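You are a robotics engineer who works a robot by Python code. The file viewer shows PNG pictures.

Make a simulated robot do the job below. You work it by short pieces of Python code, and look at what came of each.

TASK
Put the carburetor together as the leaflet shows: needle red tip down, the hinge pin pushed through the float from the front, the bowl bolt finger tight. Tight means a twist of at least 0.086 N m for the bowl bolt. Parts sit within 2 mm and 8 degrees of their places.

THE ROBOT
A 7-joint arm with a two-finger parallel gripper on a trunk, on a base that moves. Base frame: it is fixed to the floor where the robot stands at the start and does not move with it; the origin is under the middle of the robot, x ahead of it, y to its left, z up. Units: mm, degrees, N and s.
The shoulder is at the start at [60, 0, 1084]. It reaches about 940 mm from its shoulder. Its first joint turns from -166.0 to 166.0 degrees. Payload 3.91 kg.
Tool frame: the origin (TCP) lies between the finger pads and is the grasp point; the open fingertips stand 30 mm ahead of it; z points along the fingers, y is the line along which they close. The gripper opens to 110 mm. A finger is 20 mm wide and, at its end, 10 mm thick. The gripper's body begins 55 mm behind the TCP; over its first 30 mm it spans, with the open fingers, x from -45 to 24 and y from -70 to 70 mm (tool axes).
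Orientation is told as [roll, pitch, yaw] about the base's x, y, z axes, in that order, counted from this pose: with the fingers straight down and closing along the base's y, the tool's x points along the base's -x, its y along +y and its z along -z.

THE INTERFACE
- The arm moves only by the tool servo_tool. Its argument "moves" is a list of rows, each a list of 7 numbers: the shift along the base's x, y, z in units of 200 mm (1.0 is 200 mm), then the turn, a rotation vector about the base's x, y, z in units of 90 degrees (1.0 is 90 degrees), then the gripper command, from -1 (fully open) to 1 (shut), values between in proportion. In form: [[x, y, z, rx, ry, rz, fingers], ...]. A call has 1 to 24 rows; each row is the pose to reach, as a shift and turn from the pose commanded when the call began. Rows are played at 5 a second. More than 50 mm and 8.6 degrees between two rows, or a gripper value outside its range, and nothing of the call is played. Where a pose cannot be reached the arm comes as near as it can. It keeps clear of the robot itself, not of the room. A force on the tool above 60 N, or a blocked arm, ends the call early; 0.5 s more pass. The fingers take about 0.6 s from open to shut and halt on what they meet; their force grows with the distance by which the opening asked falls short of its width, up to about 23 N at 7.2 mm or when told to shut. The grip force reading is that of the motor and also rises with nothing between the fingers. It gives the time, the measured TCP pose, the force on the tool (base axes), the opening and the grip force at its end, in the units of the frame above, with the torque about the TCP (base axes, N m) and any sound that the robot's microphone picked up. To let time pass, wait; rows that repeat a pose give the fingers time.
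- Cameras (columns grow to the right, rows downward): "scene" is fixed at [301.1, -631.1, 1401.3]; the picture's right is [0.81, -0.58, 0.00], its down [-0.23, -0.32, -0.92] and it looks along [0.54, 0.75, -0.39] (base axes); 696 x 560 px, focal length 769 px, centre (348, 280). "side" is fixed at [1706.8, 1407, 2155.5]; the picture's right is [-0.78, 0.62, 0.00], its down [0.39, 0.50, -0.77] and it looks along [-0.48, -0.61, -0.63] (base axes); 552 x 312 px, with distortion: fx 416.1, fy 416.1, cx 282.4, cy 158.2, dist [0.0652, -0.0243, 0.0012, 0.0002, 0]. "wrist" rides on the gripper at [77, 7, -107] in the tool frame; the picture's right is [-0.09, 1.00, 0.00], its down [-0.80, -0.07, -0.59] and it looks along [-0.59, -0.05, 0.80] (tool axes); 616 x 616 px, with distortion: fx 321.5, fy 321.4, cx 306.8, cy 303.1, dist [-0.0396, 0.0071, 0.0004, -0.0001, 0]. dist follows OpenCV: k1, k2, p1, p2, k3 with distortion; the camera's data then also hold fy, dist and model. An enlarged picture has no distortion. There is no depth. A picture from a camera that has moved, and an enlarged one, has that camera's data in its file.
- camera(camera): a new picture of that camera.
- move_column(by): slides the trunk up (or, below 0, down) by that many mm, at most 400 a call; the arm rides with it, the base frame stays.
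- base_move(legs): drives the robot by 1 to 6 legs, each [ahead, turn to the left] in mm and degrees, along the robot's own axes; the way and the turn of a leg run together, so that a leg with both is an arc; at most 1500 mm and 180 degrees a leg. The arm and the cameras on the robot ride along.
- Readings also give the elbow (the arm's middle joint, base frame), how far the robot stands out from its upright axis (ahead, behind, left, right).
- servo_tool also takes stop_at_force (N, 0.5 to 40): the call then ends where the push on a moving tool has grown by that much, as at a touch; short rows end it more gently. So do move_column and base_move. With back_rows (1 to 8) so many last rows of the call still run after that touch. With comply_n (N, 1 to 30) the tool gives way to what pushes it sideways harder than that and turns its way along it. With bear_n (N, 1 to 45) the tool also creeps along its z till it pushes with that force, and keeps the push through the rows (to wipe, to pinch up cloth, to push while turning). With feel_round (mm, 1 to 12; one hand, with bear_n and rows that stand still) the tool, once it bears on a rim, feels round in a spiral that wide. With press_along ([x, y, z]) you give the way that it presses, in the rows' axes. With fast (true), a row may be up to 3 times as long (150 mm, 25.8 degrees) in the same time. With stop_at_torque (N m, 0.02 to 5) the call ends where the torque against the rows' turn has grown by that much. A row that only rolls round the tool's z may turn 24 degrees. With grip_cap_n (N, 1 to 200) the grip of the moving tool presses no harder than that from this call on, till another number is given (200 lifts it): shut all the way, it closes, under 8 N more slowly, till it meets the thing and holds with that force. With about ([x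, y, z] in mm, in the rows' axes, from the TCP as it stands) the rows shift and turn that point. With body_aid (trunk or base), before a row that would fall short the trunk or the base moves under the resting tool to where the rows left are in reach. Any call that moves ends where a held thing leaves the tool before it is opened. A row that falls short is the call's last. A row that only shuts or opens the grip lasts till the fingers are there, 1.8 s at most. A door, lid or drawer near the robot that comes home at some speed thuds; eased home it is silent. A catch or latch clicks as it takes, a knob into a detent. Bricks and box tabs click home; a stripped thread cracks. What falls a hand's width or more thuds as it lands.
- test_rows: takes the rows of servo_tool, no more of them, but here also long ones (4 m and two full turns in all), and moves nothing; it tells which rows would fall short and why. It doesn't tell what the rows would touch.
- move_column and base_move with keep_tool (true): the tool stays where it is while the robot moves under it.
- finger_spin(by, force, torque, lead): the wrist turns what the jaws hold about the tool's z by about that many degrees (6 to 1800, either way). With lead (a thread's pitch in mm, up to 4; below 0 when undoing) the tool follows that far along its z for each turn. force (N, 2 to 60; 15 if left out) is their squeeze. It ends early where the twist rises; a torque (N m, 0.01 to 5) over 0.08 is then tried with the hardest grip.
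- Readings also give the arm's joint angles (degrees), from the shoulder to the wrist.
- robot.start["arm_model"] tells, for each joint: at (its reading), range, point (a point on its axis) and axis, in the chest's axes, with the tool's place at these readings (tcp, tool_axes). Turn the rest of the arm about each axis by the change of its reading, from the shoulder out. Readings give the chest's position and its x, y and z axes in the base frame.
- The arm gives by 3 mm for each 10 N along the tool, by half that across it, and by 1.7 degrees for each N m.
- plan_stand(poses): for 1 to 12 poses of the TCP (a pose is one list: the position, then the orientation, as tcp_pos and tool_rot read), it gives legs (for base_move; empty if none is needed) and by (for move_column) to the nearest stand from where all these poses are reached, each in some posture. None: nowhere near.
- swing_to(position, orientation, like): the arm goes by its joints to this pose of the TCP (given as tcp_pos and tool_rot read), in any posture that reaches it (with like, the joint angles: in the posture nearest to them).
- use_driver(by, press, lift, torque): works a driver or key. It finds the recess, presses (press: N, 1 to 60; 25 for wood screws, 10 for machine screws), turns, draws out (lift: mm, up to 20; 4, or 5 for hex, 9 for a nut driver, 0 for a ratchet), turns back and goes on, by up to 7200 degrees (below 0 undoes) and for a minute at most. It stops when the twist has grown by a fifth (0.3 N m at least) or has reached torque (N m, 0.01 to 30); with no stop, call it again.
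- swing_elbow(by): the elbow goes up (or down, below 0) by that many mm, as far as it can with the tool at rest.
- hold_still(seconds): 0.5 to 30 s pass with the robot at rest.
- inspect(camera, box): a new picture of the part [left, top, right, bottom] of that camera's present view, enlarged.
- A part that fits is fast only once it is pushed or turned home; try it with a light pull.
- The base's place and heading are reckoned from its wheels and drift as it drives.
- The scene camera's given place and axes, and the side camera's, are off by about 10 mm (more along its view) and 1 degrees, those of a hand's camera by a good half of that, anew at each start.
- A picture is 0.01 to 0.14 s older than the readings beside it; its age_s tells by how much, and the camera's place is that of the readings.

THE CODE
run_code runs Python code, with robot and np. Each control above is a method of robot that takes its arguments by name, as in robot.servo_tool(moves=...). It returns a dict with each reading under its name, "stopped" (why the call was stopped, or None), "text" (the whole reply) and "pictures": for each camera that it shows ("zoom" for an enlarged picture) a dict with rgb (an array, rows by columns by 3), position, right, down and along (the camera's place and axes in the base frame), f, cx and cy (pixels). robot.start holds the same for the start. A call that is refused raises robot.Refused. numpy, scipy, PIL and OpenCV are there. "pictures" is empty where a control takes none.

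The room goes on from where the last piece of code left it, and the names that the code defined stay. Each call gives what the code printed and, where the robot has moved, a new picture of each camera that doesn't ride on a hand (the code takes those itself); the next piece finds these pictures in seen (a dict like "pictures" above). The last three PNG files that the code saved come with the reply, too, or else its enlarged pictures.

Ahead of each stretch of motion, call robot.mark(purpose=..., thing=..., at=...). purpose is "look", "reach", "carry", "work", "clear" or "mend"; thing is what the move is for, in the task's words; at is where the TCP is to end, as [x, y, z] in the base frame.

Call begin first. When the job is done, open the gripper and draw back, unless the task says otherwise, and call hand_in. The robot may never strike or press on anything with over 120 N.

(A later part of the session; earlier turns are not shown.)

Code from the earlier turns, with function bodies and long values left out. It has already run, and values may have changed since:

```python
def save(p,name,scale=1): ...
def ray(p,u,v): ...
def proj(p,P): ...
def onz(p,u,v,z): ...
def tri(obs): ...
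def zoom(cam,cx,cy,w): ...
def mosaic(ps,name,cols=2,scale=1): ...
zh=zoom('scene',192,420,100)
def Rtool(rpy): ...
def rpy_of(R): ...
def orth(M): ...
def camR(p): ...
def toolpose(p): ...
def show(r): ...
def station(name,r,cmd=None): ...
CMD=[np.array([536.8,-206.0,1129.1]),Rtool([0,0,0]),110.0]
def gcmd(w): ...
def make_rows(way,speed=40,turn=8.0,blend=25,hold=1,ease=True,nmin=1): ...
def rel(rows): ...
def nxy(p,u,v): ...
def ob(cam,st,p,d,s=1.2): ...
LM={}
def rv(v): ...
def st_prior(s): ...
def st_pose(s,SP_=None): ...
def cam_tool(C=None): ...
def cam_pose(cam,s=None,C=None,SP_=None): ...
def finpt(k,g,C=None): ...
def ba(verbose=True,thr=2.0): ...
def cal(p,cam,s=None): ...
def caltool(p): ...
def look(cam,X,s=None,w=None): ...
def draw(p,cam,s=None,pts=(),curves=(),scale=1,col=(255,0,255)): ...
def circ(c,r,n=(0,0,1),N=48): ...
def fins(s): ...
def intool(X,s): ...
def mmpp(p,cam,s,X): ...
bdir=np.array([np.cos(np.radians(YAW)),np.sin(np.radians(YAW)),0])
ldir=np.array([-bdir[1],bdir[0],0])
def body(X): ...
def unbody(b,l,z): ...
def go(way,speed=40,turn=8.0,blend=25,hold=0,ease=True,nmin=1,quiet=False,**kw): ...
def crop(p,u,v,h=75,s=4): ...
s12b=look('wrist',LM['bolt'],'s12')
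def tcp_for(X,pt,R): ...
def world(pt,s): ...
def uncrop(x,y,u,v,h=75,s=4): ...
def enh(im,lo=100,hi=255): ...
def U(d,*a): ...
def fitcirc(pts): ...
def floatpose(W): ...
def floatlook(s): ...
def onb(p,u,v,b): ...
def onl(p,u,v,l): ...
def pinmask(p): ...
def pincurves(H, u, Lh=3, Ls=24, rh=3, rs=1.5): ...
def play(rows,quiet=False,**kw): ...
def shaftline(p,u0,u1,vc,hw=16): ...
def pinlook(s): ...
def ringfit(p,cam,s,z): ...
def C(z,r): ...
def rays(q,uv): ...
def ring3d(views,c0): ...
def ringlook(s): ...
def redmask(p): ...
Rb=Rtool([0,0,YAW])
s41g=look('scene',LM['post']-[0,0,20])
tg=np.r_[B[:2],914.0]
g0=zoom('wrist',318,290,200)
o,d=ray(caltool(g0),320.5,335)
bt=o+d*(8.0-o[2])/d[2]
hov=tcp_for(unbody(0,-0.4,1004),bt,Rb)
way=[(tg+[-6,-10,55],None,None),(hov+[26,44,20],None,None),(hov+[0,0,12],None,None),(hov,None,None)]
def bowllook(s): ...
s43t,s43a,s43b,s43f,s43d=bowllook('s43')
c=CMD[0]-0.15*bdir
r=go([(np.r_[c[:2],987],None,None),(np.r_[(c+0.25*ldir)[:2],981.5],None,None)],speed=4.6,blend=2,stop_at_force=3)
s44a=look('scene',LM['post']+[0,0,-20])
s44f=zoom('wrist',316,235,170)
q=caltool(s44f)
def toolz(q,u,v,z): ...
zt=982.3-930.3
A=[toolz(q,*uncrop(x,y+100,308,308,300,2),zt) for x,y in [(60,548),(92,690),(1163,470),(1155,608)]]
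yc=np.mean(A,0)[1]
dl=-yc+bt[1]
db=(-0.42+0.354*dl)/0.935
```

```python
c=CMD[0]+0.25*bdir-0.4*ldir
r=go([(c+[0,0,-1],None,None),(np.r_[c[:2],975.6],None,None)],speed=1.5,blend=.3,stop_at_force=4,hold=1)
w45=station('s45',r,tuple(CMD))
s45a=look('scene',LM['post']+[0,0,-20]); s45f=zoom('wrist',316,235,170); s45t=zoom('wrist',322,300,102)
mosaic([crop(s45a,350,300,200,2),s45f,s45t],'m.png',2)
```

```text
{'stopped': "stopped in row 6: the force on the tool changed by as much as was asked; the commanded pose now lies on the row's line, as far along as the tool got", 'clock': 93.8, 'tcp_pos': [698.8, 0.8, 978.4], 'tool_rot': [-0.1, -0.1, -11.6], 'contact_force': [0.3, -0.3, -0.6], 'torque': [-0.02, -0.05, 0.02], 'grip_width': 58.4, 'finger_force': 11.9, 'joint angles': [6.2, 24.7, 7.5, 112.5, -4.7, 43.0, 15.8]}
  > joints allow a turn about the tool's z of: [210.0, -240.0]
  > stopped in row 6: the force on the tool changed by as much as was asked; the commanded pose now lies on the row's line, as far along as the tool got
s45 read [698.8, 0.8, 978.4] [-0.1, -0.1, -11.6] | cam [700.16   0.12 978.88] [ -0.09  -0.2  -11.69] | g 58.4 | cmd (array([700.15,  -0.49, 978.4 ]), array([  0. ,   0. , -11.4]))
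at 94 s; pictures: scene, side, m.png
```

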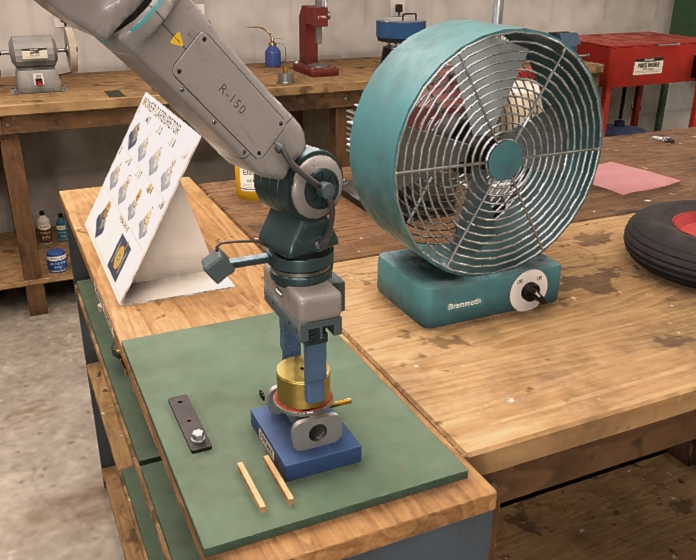

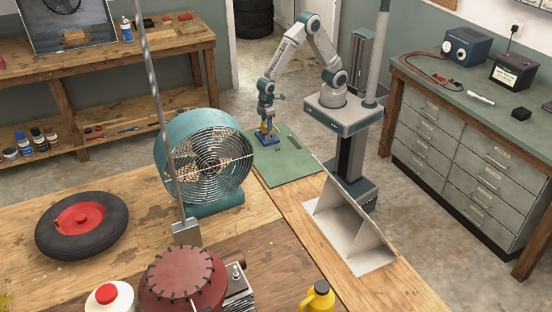

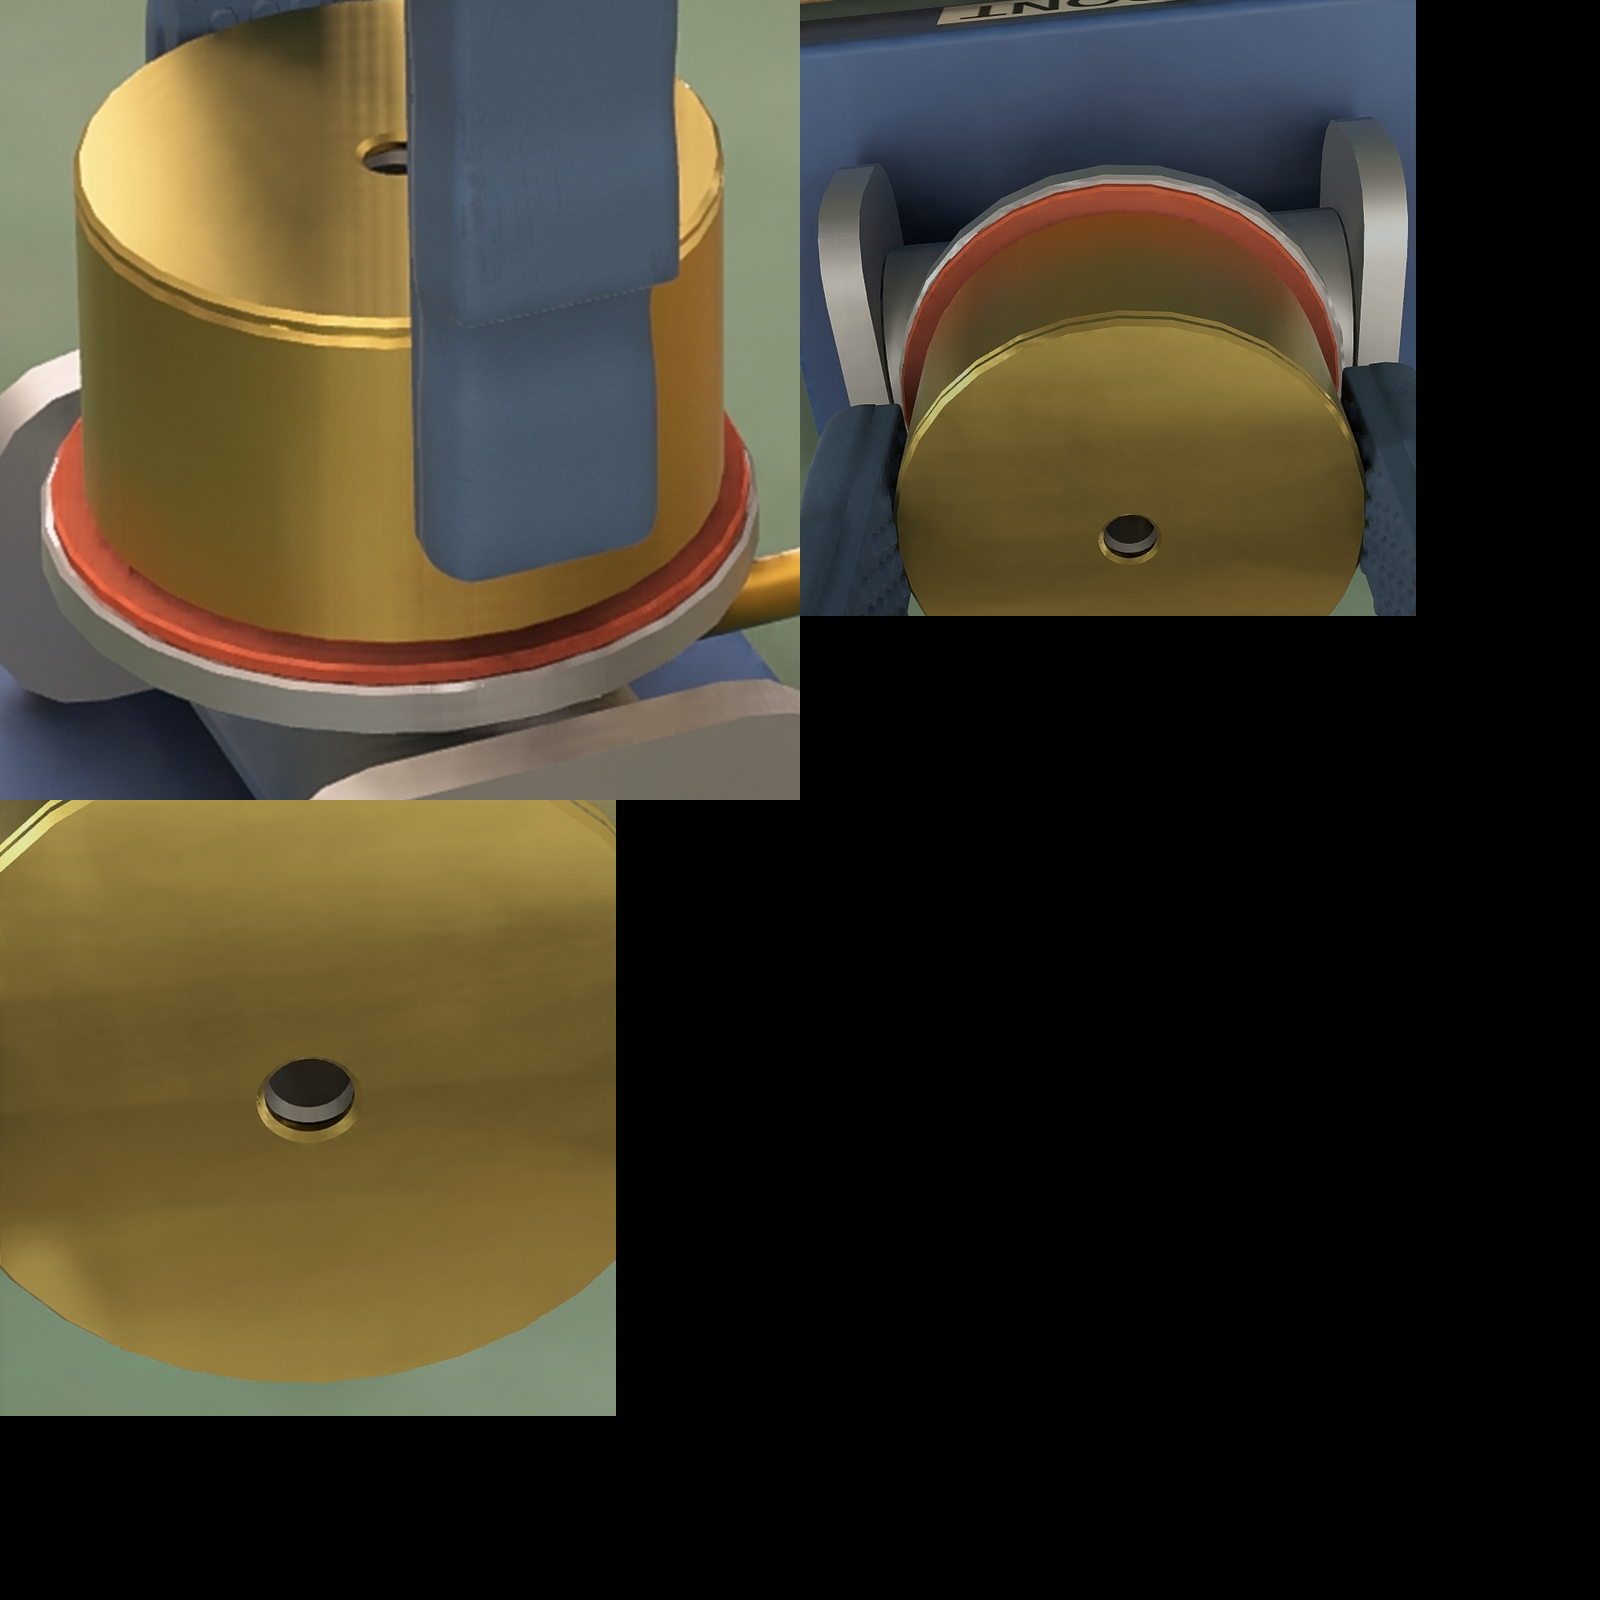

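```python
c=CMD[0]+[0,0,-1.1]-0.15*bdir
robot.mark(purpose='clear',thing='bowl',at=(c+[0,0,35]).round(1).tolist())
r=play([(c,Rb,0),(c,Rb,0),(c,Rb,72)])
w46=station('s46',r,tuple(CMD))
s46a=look('scene',LM['post']+[0,0,-20]); s46t=zoom('wrist',322,300,102); s46d=look('side',LM['post']-[0,0,20],None,40)
mosaic([crop(draw(s46a,'scene',curves=[C(935.5,29.5),C(969.1,3.9)]),350,300,200,2),s46t,s46d],'m.png',2)
# bolt dimensions
q=cal(zh,'scene'); Bo=LM['bolt']
cv=[circ(Bo,6),circ(Bo-[0,0,1],7.5),circ(Bo-[0,0,8],7.5),circ(Bo-[0,0,8.3],8.2),circ(Bo-[0,0,9.5],8.2)]
mosaic([draw(zh,'scene',curves=cv,scale=4)[1250:1850,1260:1860],draw(s12b,'wrist','s12',curves=cv)],'n.png')
print(Bo)
```

```text
{'stopped': None, 'clock': 94.6, 'tcp_pos': [700.8, -0.8, 977.2], 'tool_rot': [-0.1, -0.1, -11.6], 'contact_force': [0.9, 0.7, -0.3], 'torque': [0.03, 0.03, 0.01], 'grip_width': 72.3, 'finger_force': 0.0, 'joint angles': [6.2, 24.8, 7.5, 112.6, -4.8, 42.8, 15.8]}
  > mean force: [-0.22, -0.3, 1.07]
  > joints allow a turn about the tool's z of: [210.0, -240.0]
s46 read [700.8, -0.8, 977.2] [-0.1, -0.1, -11.6] | cam [699.47   0.37 977.4 ] [ -0.14  -0.21 -11.66] | g 72.3 | cmd (array([700.01,  -0.46, 977.3 ]), array([  0. ,   0. , -11.4]))
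[600.08998655  66.06196871 888.72111846]
at 95 s; pictures: scene, side, m.png, n.png
```

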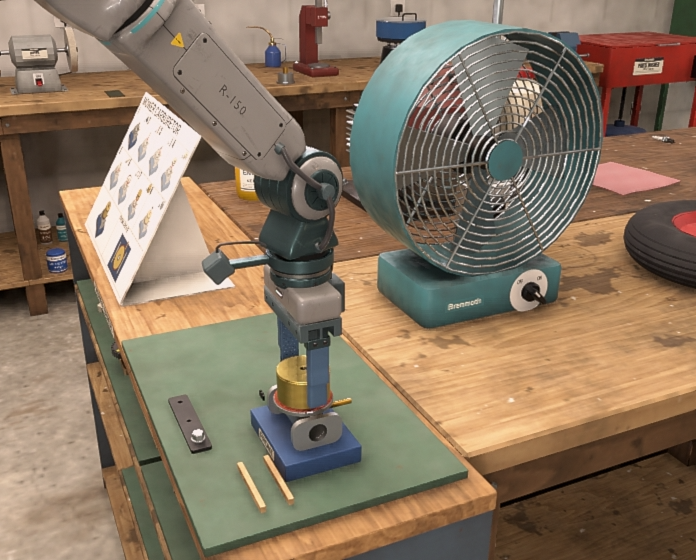

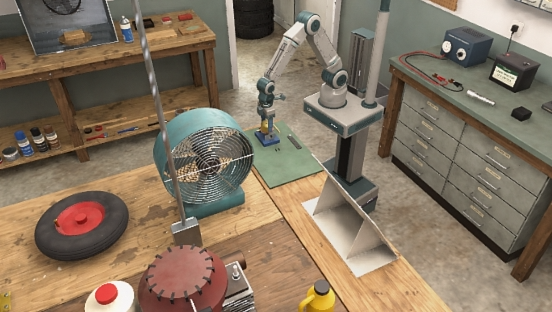

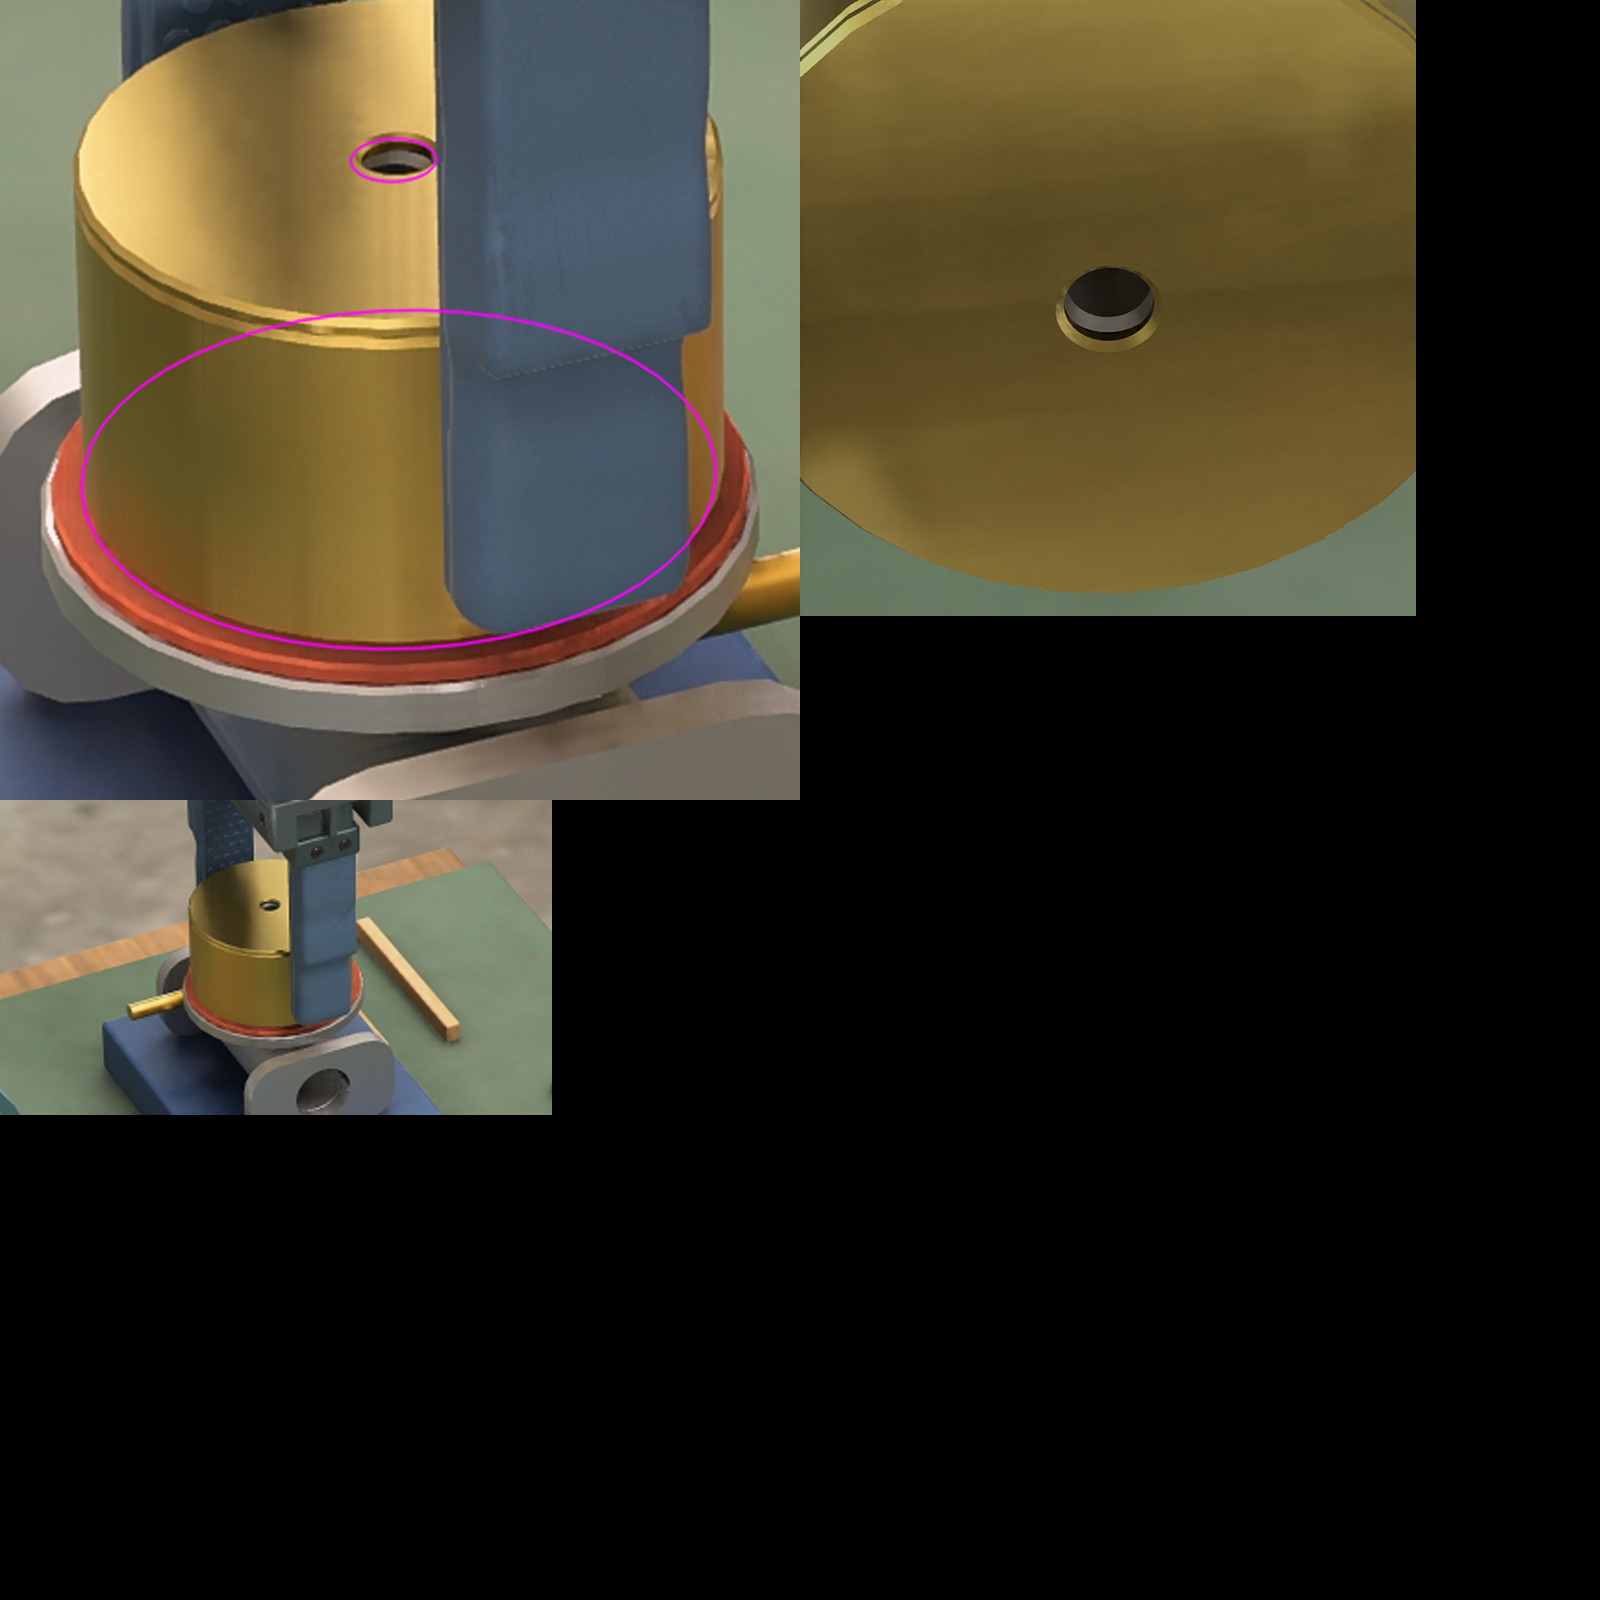

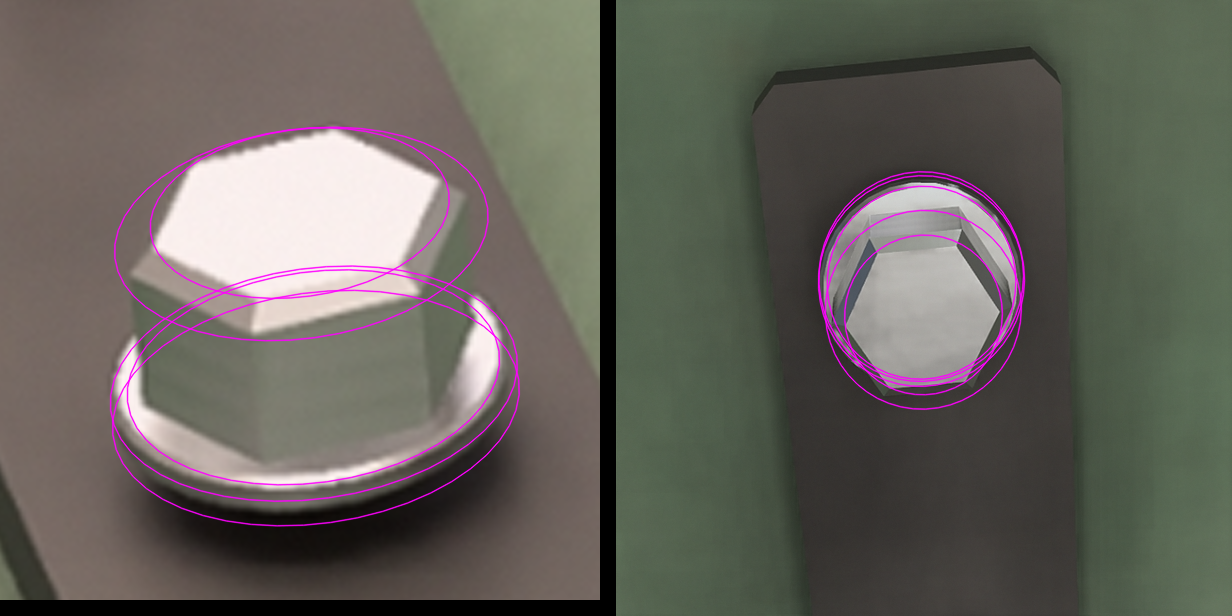

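```python
x=ring3d([cal(s41g,'scene'),cal(s43f,'wrist','s43')],unbody(0,0,935)); print('gasket',body(x[:3]).round(2),np.degrees(x[3:]).round(1))
tg=Bo+[0,0,23.6]
robot.mark(purpose='reach',thing='bowl bolt',at=tg.round(1).tolist())
way=[(CMD[0]+[0,0,42],None,None),(tg+[22,-14,88],None,40),(tg+[0,0,30],None,24),(tg+[0,0,11],None,None)]
rows=make_rows(way,24,8,14,0); print(np.array([np.r_[body(p-[0,0,30]),g] for p,R,g in rows]).round())
r=go(way,speed=24,blend=14,hold=2)
w47=station('s47',r,tuple(CMD))
s47t=zoom('wrist',320,275,102); s47a=look('scene',Bo,'s47'); s47g=look('scene',LM['post']-[0,0,15])
mosaic([draw(s47t,'wrist','s47',fins('s47')+[Bo]),draw(s47a,'scene','s47',fins('s47')),s47g],'m.png')
print(proj(cal(s47a,'scene'),fins('s47')).round(1),proj(cal(s47t,'wrist','s47'),Bo).round(1))
```

```text
gasket [ -0.39  -1.2  937.23] [-2.3 -3.6]
[[  -0.   -1.  959.   72.]
 [  -0.   -0.  978.   72.]
 [ -12.    4.  987.   68.]
 [ -33.   13.  982.   60.]
 [ -54.   22.  978.   52.]
 [ -75.   30.  973.   45.]
 [ -90.   37.  961.   38.]
 [ -99.   40.  940.   32.]
 [-108.   44.  918.   26.]
 [-111.   45.  903.   24.]
 [-111.   45.  893.   24.]]
{'stopped': None, 'clock': 97.3, 'tcp_pos': [598.8, 67.5, 922.5], 'tool_rot': [0.0, 0.0, -11.5], 'contact_force': [-0.8, -0.2, 0.2], 'torque': [0.01, 0.01, 0.01], 'grip_width': 24.3, 'finger_force': 0.1, 'joint angles': [-3.2, 21.6, 8.3, 131.9, -6.7, 26.9, 28.7]}
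  > mean force: [0.55, -0.35, -0.22]
  > joints allow a turn about the tool's z of: [210.0, -260.0]
s47 read [598.8, 67.5, 922.5] [0.0, 0.0, -11.5] | cam [599.84  67.66 923.11] [ -0.05  -0.   -11.62] | g 24.3 | cmd (array([600.09,  66.06, 923.32]), array([  0. ,   0. , -11.4]))
[[305.7 306.8]
 [407.  282.5]
 [272.6 234.4]
 [371.8 211.3]] [[295.1 283.5]]
at 97 s; pictures: scene, side, m.png
```

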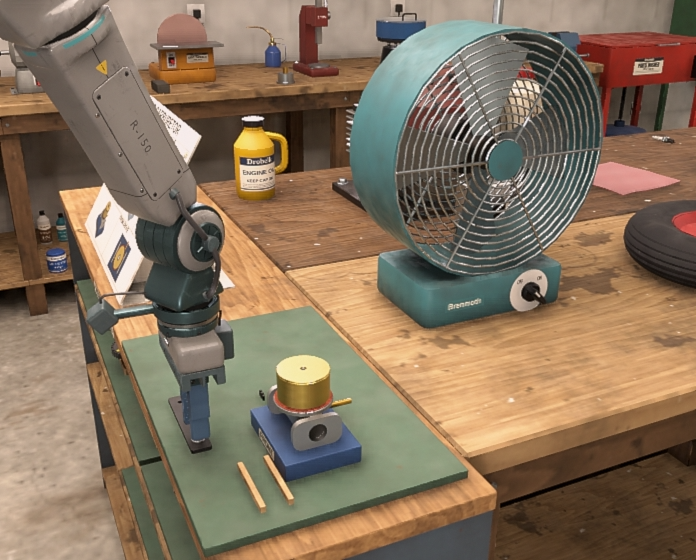

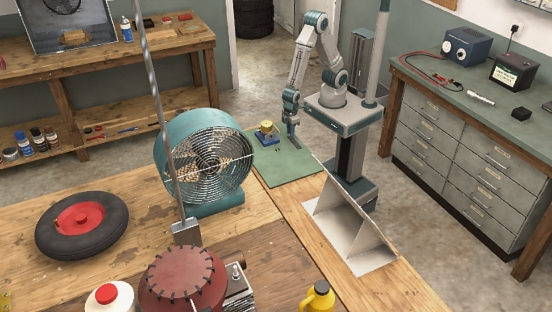

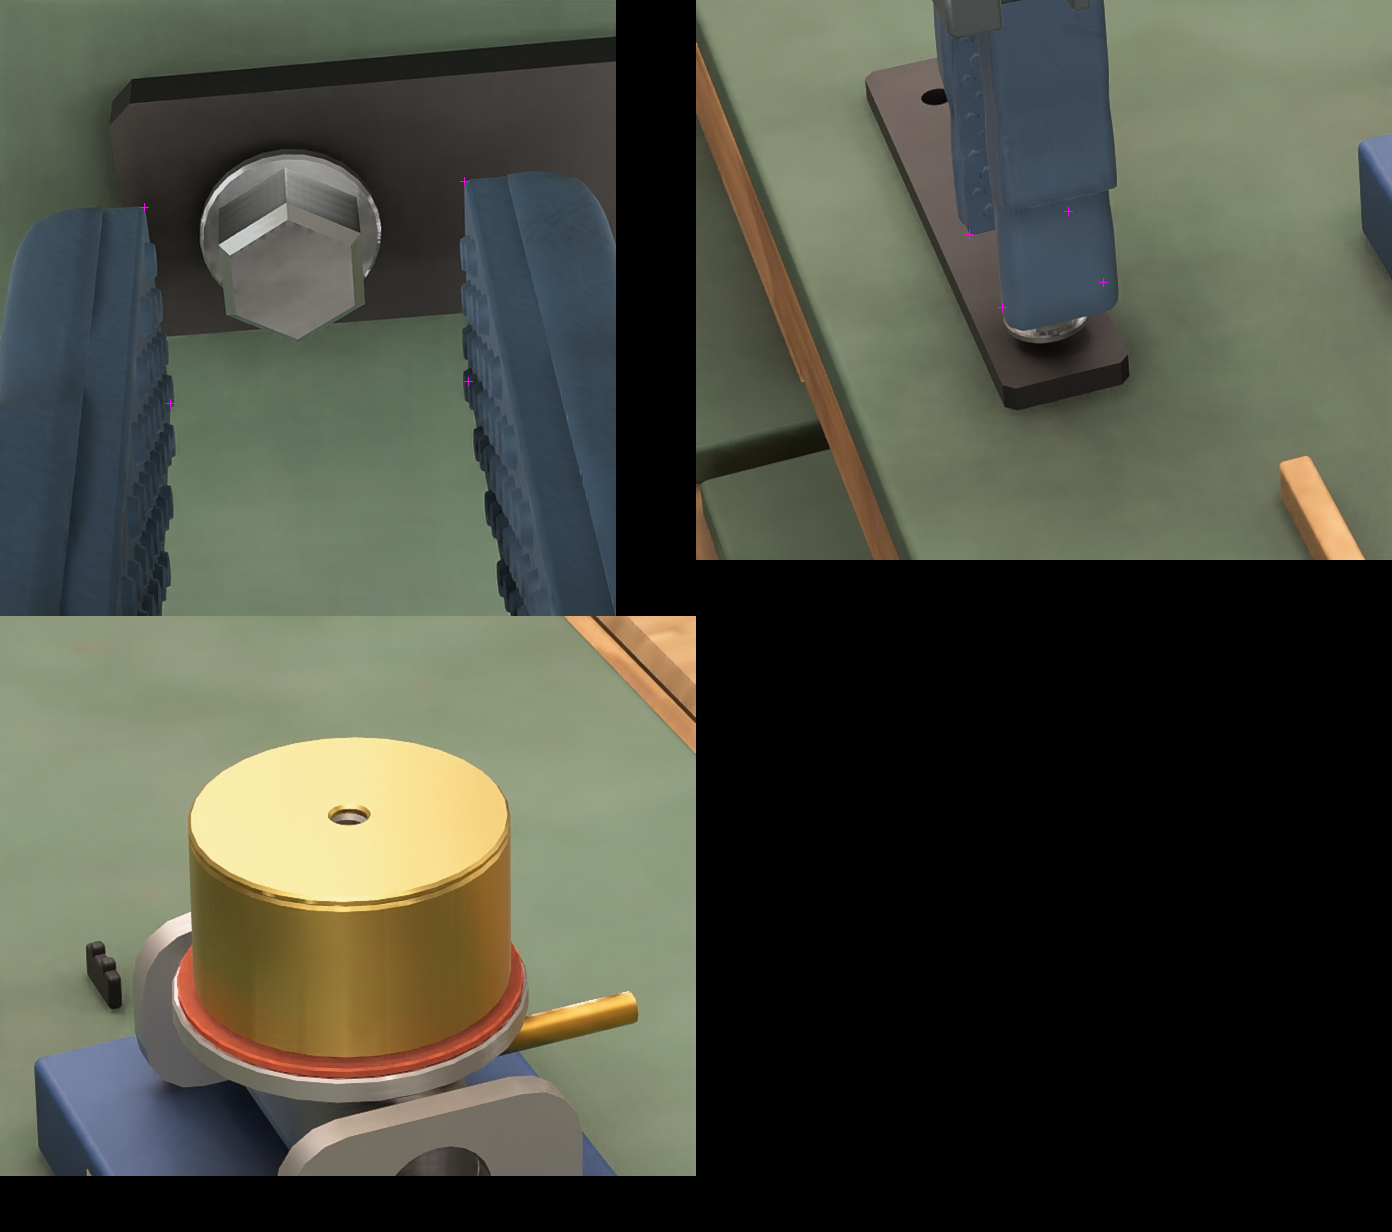

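```python
ob('wrist','s47',s47t,dict(bolt=(293,279))); ob('scene','s47',s47a,{'F++':(274,235)},2); _=ba(False,2)
print(intool(LM['bolt'],'s47'),st_pose('s47')[0]-CMD[0])
Bo=LM['bolt'].copy(); tg=Bo+[0.1,-0.3,23.6]
r=go([(tg,None,19)],speed=5,hold=1)
r=go([(CMD[0],None,0)],grip_cap_n=12)
w48=station('s48',r,tuple(CMD))
g0=zoom('wrist',320,275,102); s48a=look('scene',Bo,'s48')
mosaic([draw(g0,'wrist','s48',[world([0,0,23.8],'s48')]),draw(s48a,'scene','s48',fins('s48')),draw(s41g,'scene',curves=[C(935.9,32),C(935.9,27.9),C(934.2,32.4)],scale=2)[500:1060,300:996],draw(s47g,'scene',curves=[C(936.1,29.5)],scale=2)[500:1060,300:996]],'m.png')
```

```text
rms 0.49 []
[-0.6370897  -1.44807991 34.07904167] [-0.36901983  1.56840525 -0.53258226]
{'stopped': None, 'clock': 98.4, 'tcp_pos': [600.8, 67.4, 910.6], 'tool_rot': [0.0, 0.0, -11.5], 'contact_force': [0.9, 0.0, -0.3], 'torque': [0.04, 0.0, 0.01], 'grip_width': 19.2, 'finger_force': 0.0, 'joint angles': [-3.4, 23.3, 7.8, 132.1, -7.2, 25.0, 28.8]}
  > joints allow a turn about the tool's z of: [210.0, -260.0]
{'stopped': None, 'clock': 99.5, 'tcp_pos': [600.4, 67.2, 911.3], 'tool_rot': [0.0, 0.0, -11.5], 'contact_force': [-0.4, 0.5, 0.0], 'torque': [0.0, 0.01, 0.01], 'grip_width': 11.4, 'finger_force': 9.7, 'joint angles': [-3.5, 23.2, 7.8, 132.1, -7.2, 25.1, 28.9]}
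  > mean force: [0.01, 0.01, 0.88]
  > joints allow a turn about the tool's z of: [210.0, -260.0]
s48 read [600.4, 67.2, 911.3] [0.0, 0.0, -11.5] | cam [600.    66.04 912.83] [ -0.04  -0.02 -11.56] | g 11.4 | cmd (array([600.16,  65.77, 912.31]), array([  0. ,   0. , -11.4]))
at 100 s; pictures: scene, side, m.png
```

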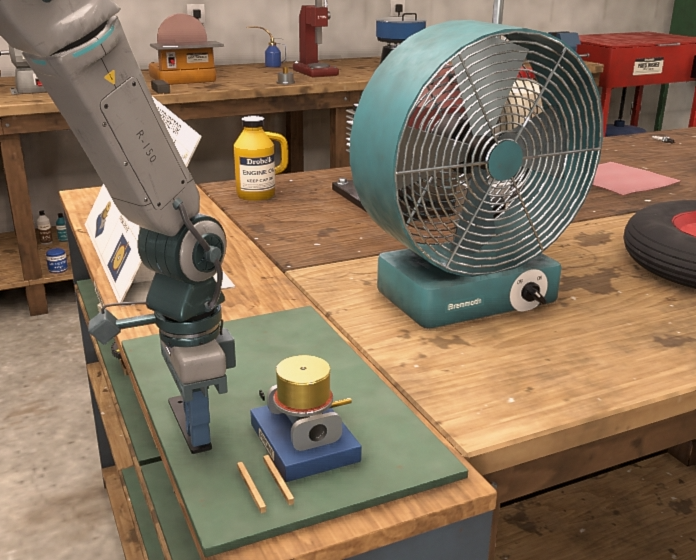

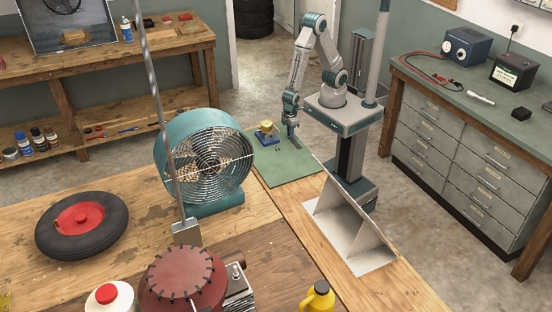

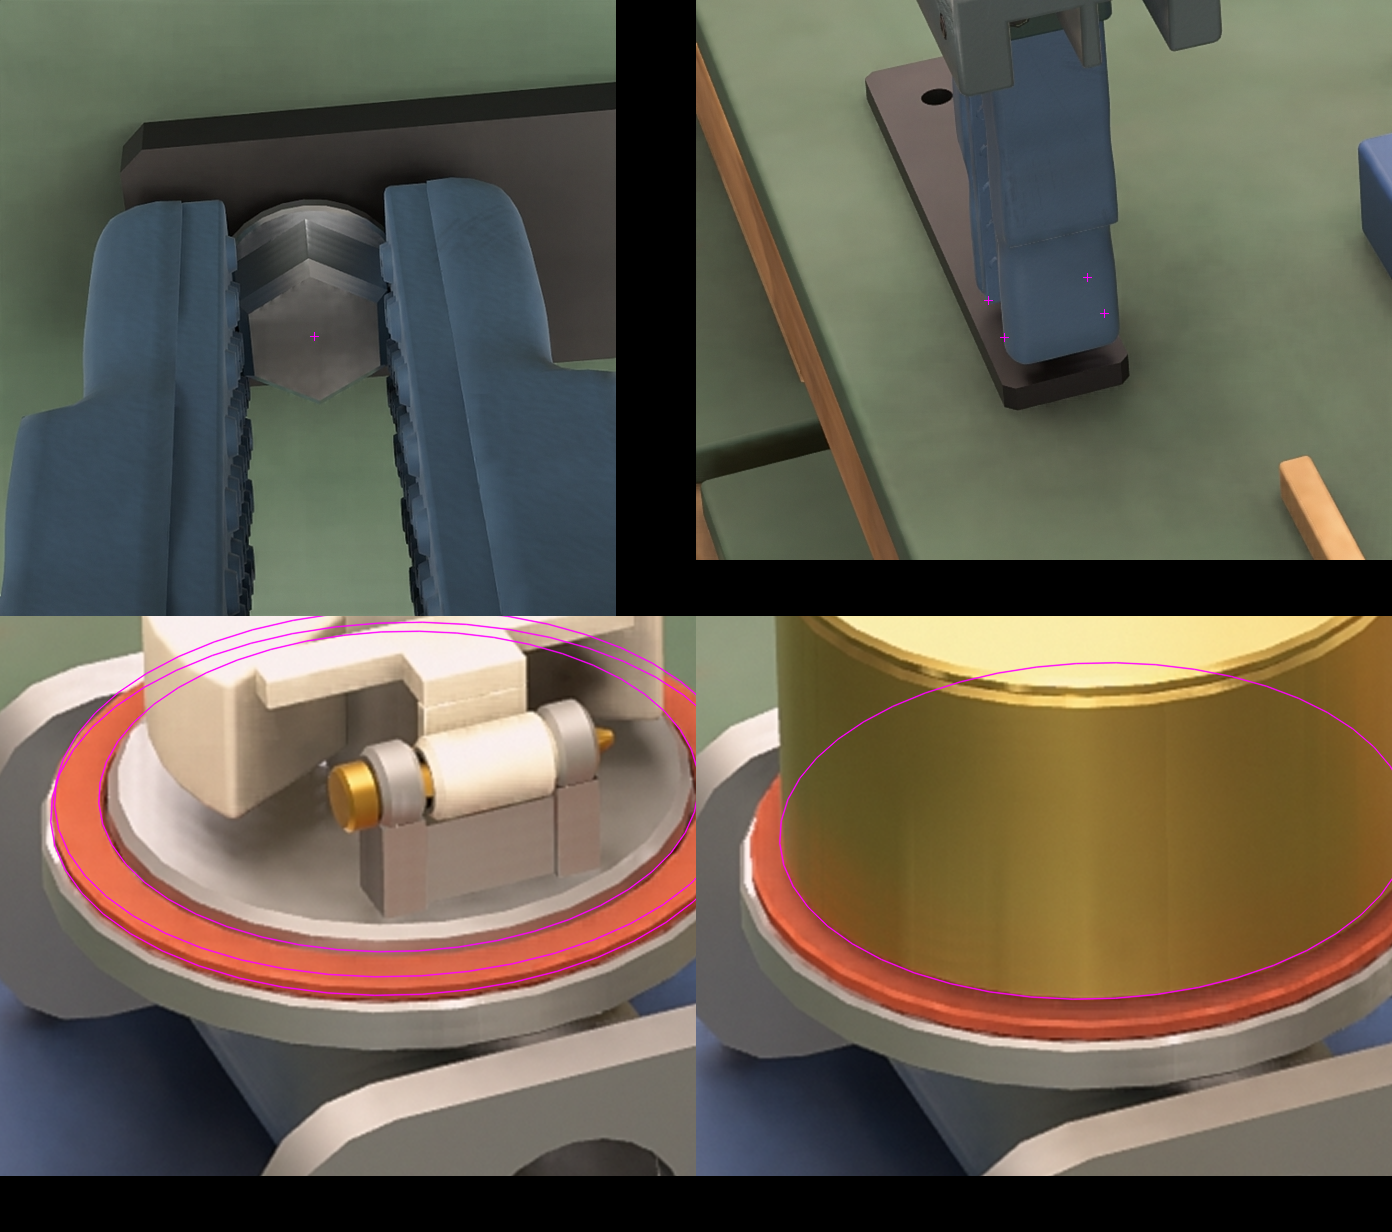

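```python
robot.mark(purpose='carry',thing='bowl bolt',at=[700.2,0,1006])
o,d=ray(caltool(g0),315,340); ht=o+d*(23.6-o[2])/d[2]; print(ht)
hov=tcp_for(unbody(0,-0.1,990.5),ht,Rb)
way=[(CMD[0]+[2,-1,50],None,None),(hov+[-52,34,20],None,None),(hov+[0,0,12],None,None),(hov,None,None)]
rows=make_rows(way,20,8,25,0); print(np.array([body(p-[0,0,40]) for p,R,g in rows]).round())
r=go(way,speed=20,blend=25,hold=2)
w49=station('s49',r,tuple(CMD))
s49t=zoom('wrist',320,275,102); s49f=zoom('wrist',316,245,170); s49a=look('scene',LM['post'],'s49'); s49d=look('side',LM['post'],None,40)
mosaic([draw(s49f,'wrist','s49',curves=[C(935.6,32.3),C(969.3,29.5)]),draw(s49a,'scene','s49',fins('s49')),s49t,s49d],'m.png')
print(proj(cal(s49a,'scene'),fins('s49')).round(1))
```

```text
[-0.26317835  0.05832129 23.6       ]
[[-111.   45.  882.]
 [-110.   44.  898.]
 [-108.   44.  915.]
 [-101.   41.  932.]
 [ -91.   37.  947.]
 [ -81.   32.  962.]
 [ -70.   28.  977.]
 [ -58.   23.  987.]
 [ -43.   17.  991.]
 [ -26.   10.  990.]
 [  -6.    2.  985.]
 [  -0.   -0.  981.]
 [  -0.   -0.  974.]]
{'stopped': None, 'clock': 102.7, 'tcp_pos': [698.8, 1.0, 1013.6], 'tool_rot': [-0.1, 0.0, -11.5], 'contact_force': [0.3, -0.3, 0.2], 'torque': [0.01, -0.01, 0.0], 'grip_width': 11.3, 'finger_force': 10.1, 'joint angles': [5.6, 21.2, 6.8, 110.8, -3.3, 48.3, 14.7]}
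  > mean force: [0.36, -0.03, -0.18]
  > joints allow a turn about the tool's z of: [210.0, -240.0]
s49 read [698.8, 1.0, 1013.6] [-0.1, 0.0, -11.5] | cam [ 698.73    1.03 1014.06] [ -0.08   0.04 -11.68] | g 11.3 | cmd (array([ 699.97,   -0.1 , 1014.1 ]), array([  0. ,   0. , -11.4]))
[[298.7 229.4]
 [397.1 208.5]
 [273.9 197.9]
 [371.3 177.6]]
at 103 s; pictures: scene, side, m.png
```

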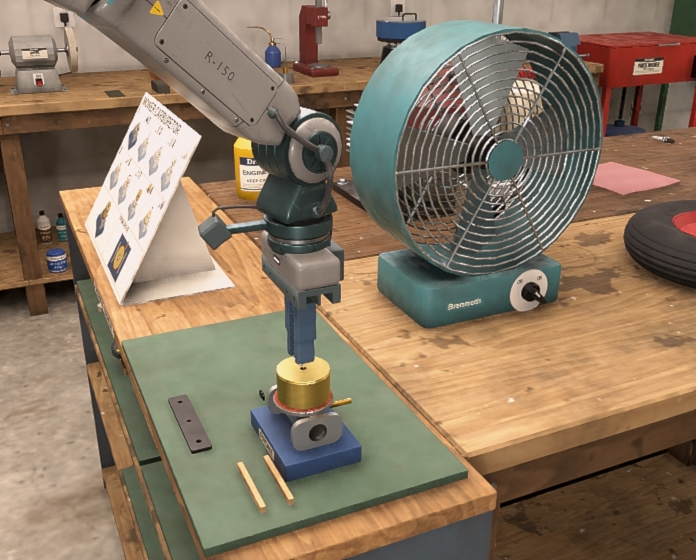

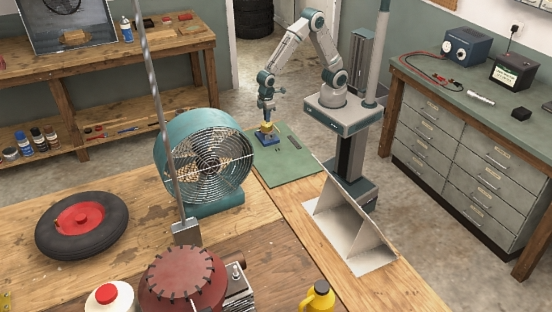

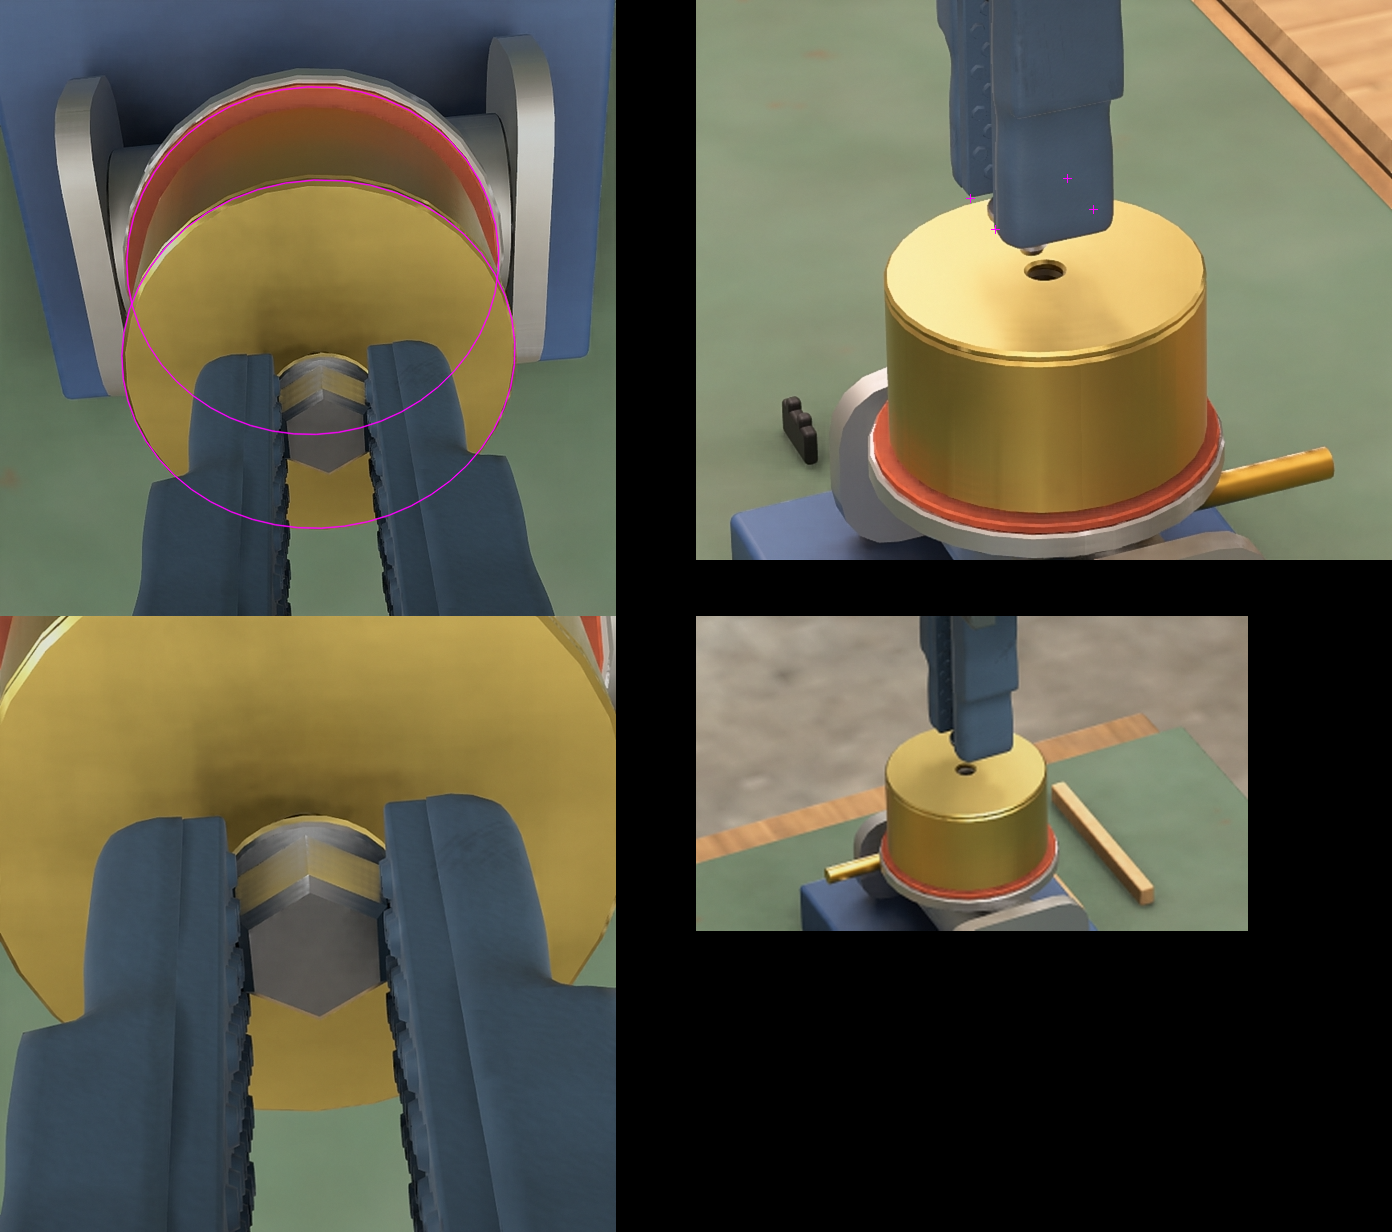

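```python
c=CMD[0]+1.0*bdir-0.3*ldir+[0,0,-2.8]
r=go([(c,None,None)],speed=1.5,hold=1)
w50=station('s50',r,tuple(CMD))
def boltlook(s):
    f=zoom('wrist',316,245,170); a=look('scene',LM['post'],s)
    mosaic([draw(f,'wrist',s,curves=[C(935.6,32.3),C(969.3,29.5)]),crop(draw(a,'scene',s,curves=[C(969.8,3.9)]),335,240,75,4)],'m.png')
    print(proj(cal(a,'scene'),fins(s)).round(1),body(st_pose(s)[0]))
    return f,a
s50f,s50a=boltlook('s50')
```

```text
{'stopped': None, 'clock': 103.4, 'tcp_pos': [699.2, 0.6, 1011.9], 'tool_rot': [-0.1, 0.0, -11.5], 'contact_force': [0.2, -0.5, -0.4], 'torque': [0.0, -0.02, 0.01], 'grip_width': 11.3, 'finger_force': 10.1, 'joint angles': [5.6, 21.5, 6.7, 110.7, -3.4, 48.0, 14.6]}
  > joints allow a turn about the tool's z of: [210.0, -240.0]
s50 read [699.2, 0.6, 1011.9] [-0.1, 0.0, -11.5] | cam [ 699.73    0.14 1011.17] [ -0.08   0.11 -11.62] | g 11.3 | cmd (array([ 700.89,   -0.59, 1011.3 ]), array([  0. ,   0. , -11.4]))
[[304.  240.8]
 [402.3 219.8]
 [279.2 209.2]
 [376.4 188.8]] [  -0.84638649    0.1990084  1011.5326115 ]
at 103 s; pictures: scene, side, m.png
```

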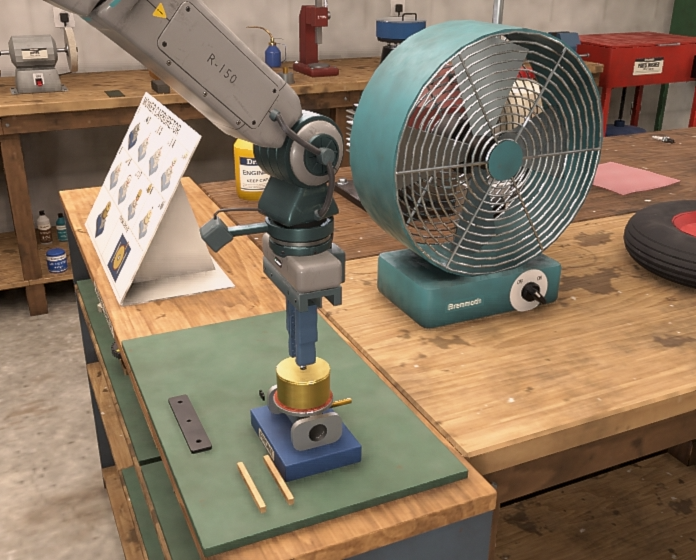

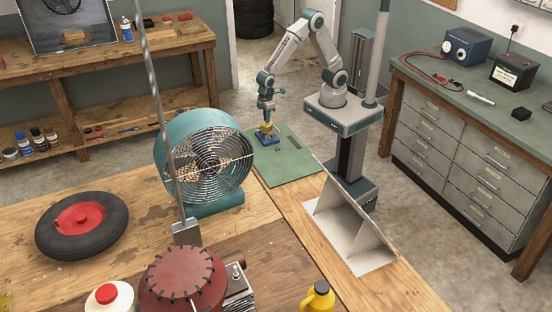

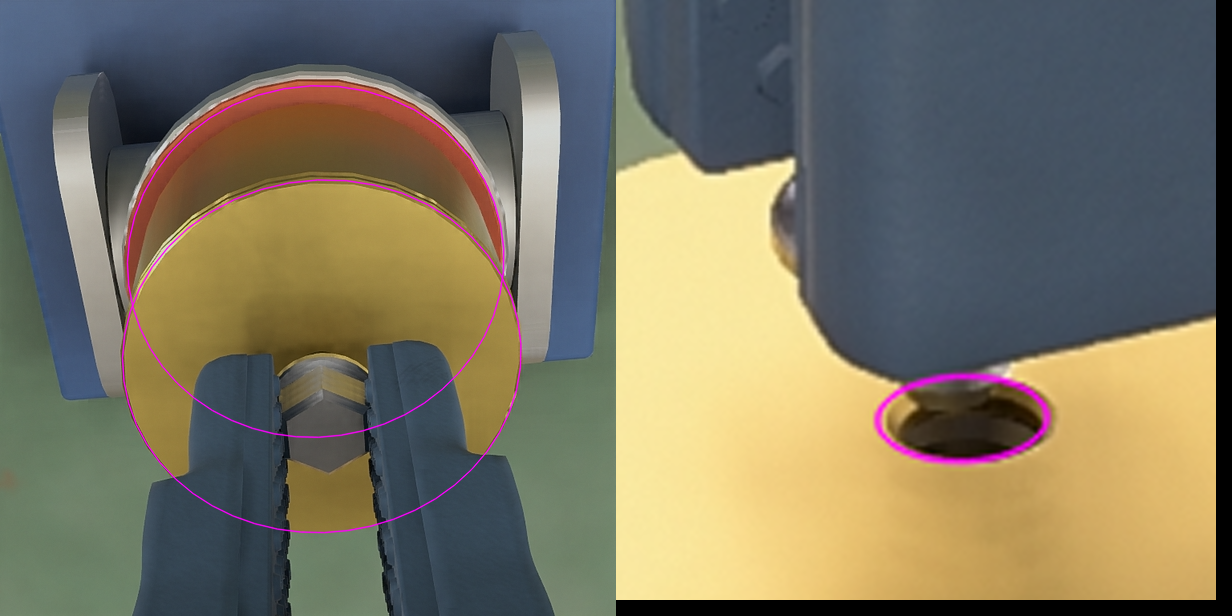

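```python
c=CMD[0]+0.35*bdir-0.15*ldir
r=go([(c+[0,0,-1],None,None),(np.r_[c[:2],1002.5],None,None)],speed=1.5,blend=.3,stop_at_force=3,hold=1)
w51=station('s51',r,tuple(CMD))
s51f,s51a=boltlook('s51')
```

```text
{'stopped': "stopped in row 6: the force on the tool changed by as much as was asked; the commanded pose now lies on the row's line, as far along as the tool got", 'clock': 105.2, 'tcp_pos': [701.0, 0.1, 1006.4], 'tool_rot': [0.0, 0.0, -11.5], 'contact_force': [0.1, 0.2, 1.3], 'torque': [0.02, -0.02, -0.05], 'grip_width': 11.3, 'finger_force': 10.8, 'joint angles': [5.6, 22.2, 6.7, 110.9, -3.5, 47.2, 14.7]}
  > joints allow a turn about the tool's z of: [210.0, -240.0]
  > stopped in row 6: the force on the tool changed by as much as was asked; the commanded pose now lies on the row's line, as far along as the tool got
s51 read [701.0, 0.1, 1006.4] [0.0, 0.0, -11.5] | cam [ 700.9    -0.08 1006.27] [ -0.12  -0.04 -11.61] | g 11.3 | cmd (array([ 701.2,   -0.8, 1006.4]), array([  0. ,   0. , -11.4]))
[[312.7 264.2]
 [410.6 243. ]
 [287.8 232.4]
 [384.7 211.7]] [   0.6771959     0.13990577 1006.33612225]
at 105 s; pictures: scene, side, m.png
```

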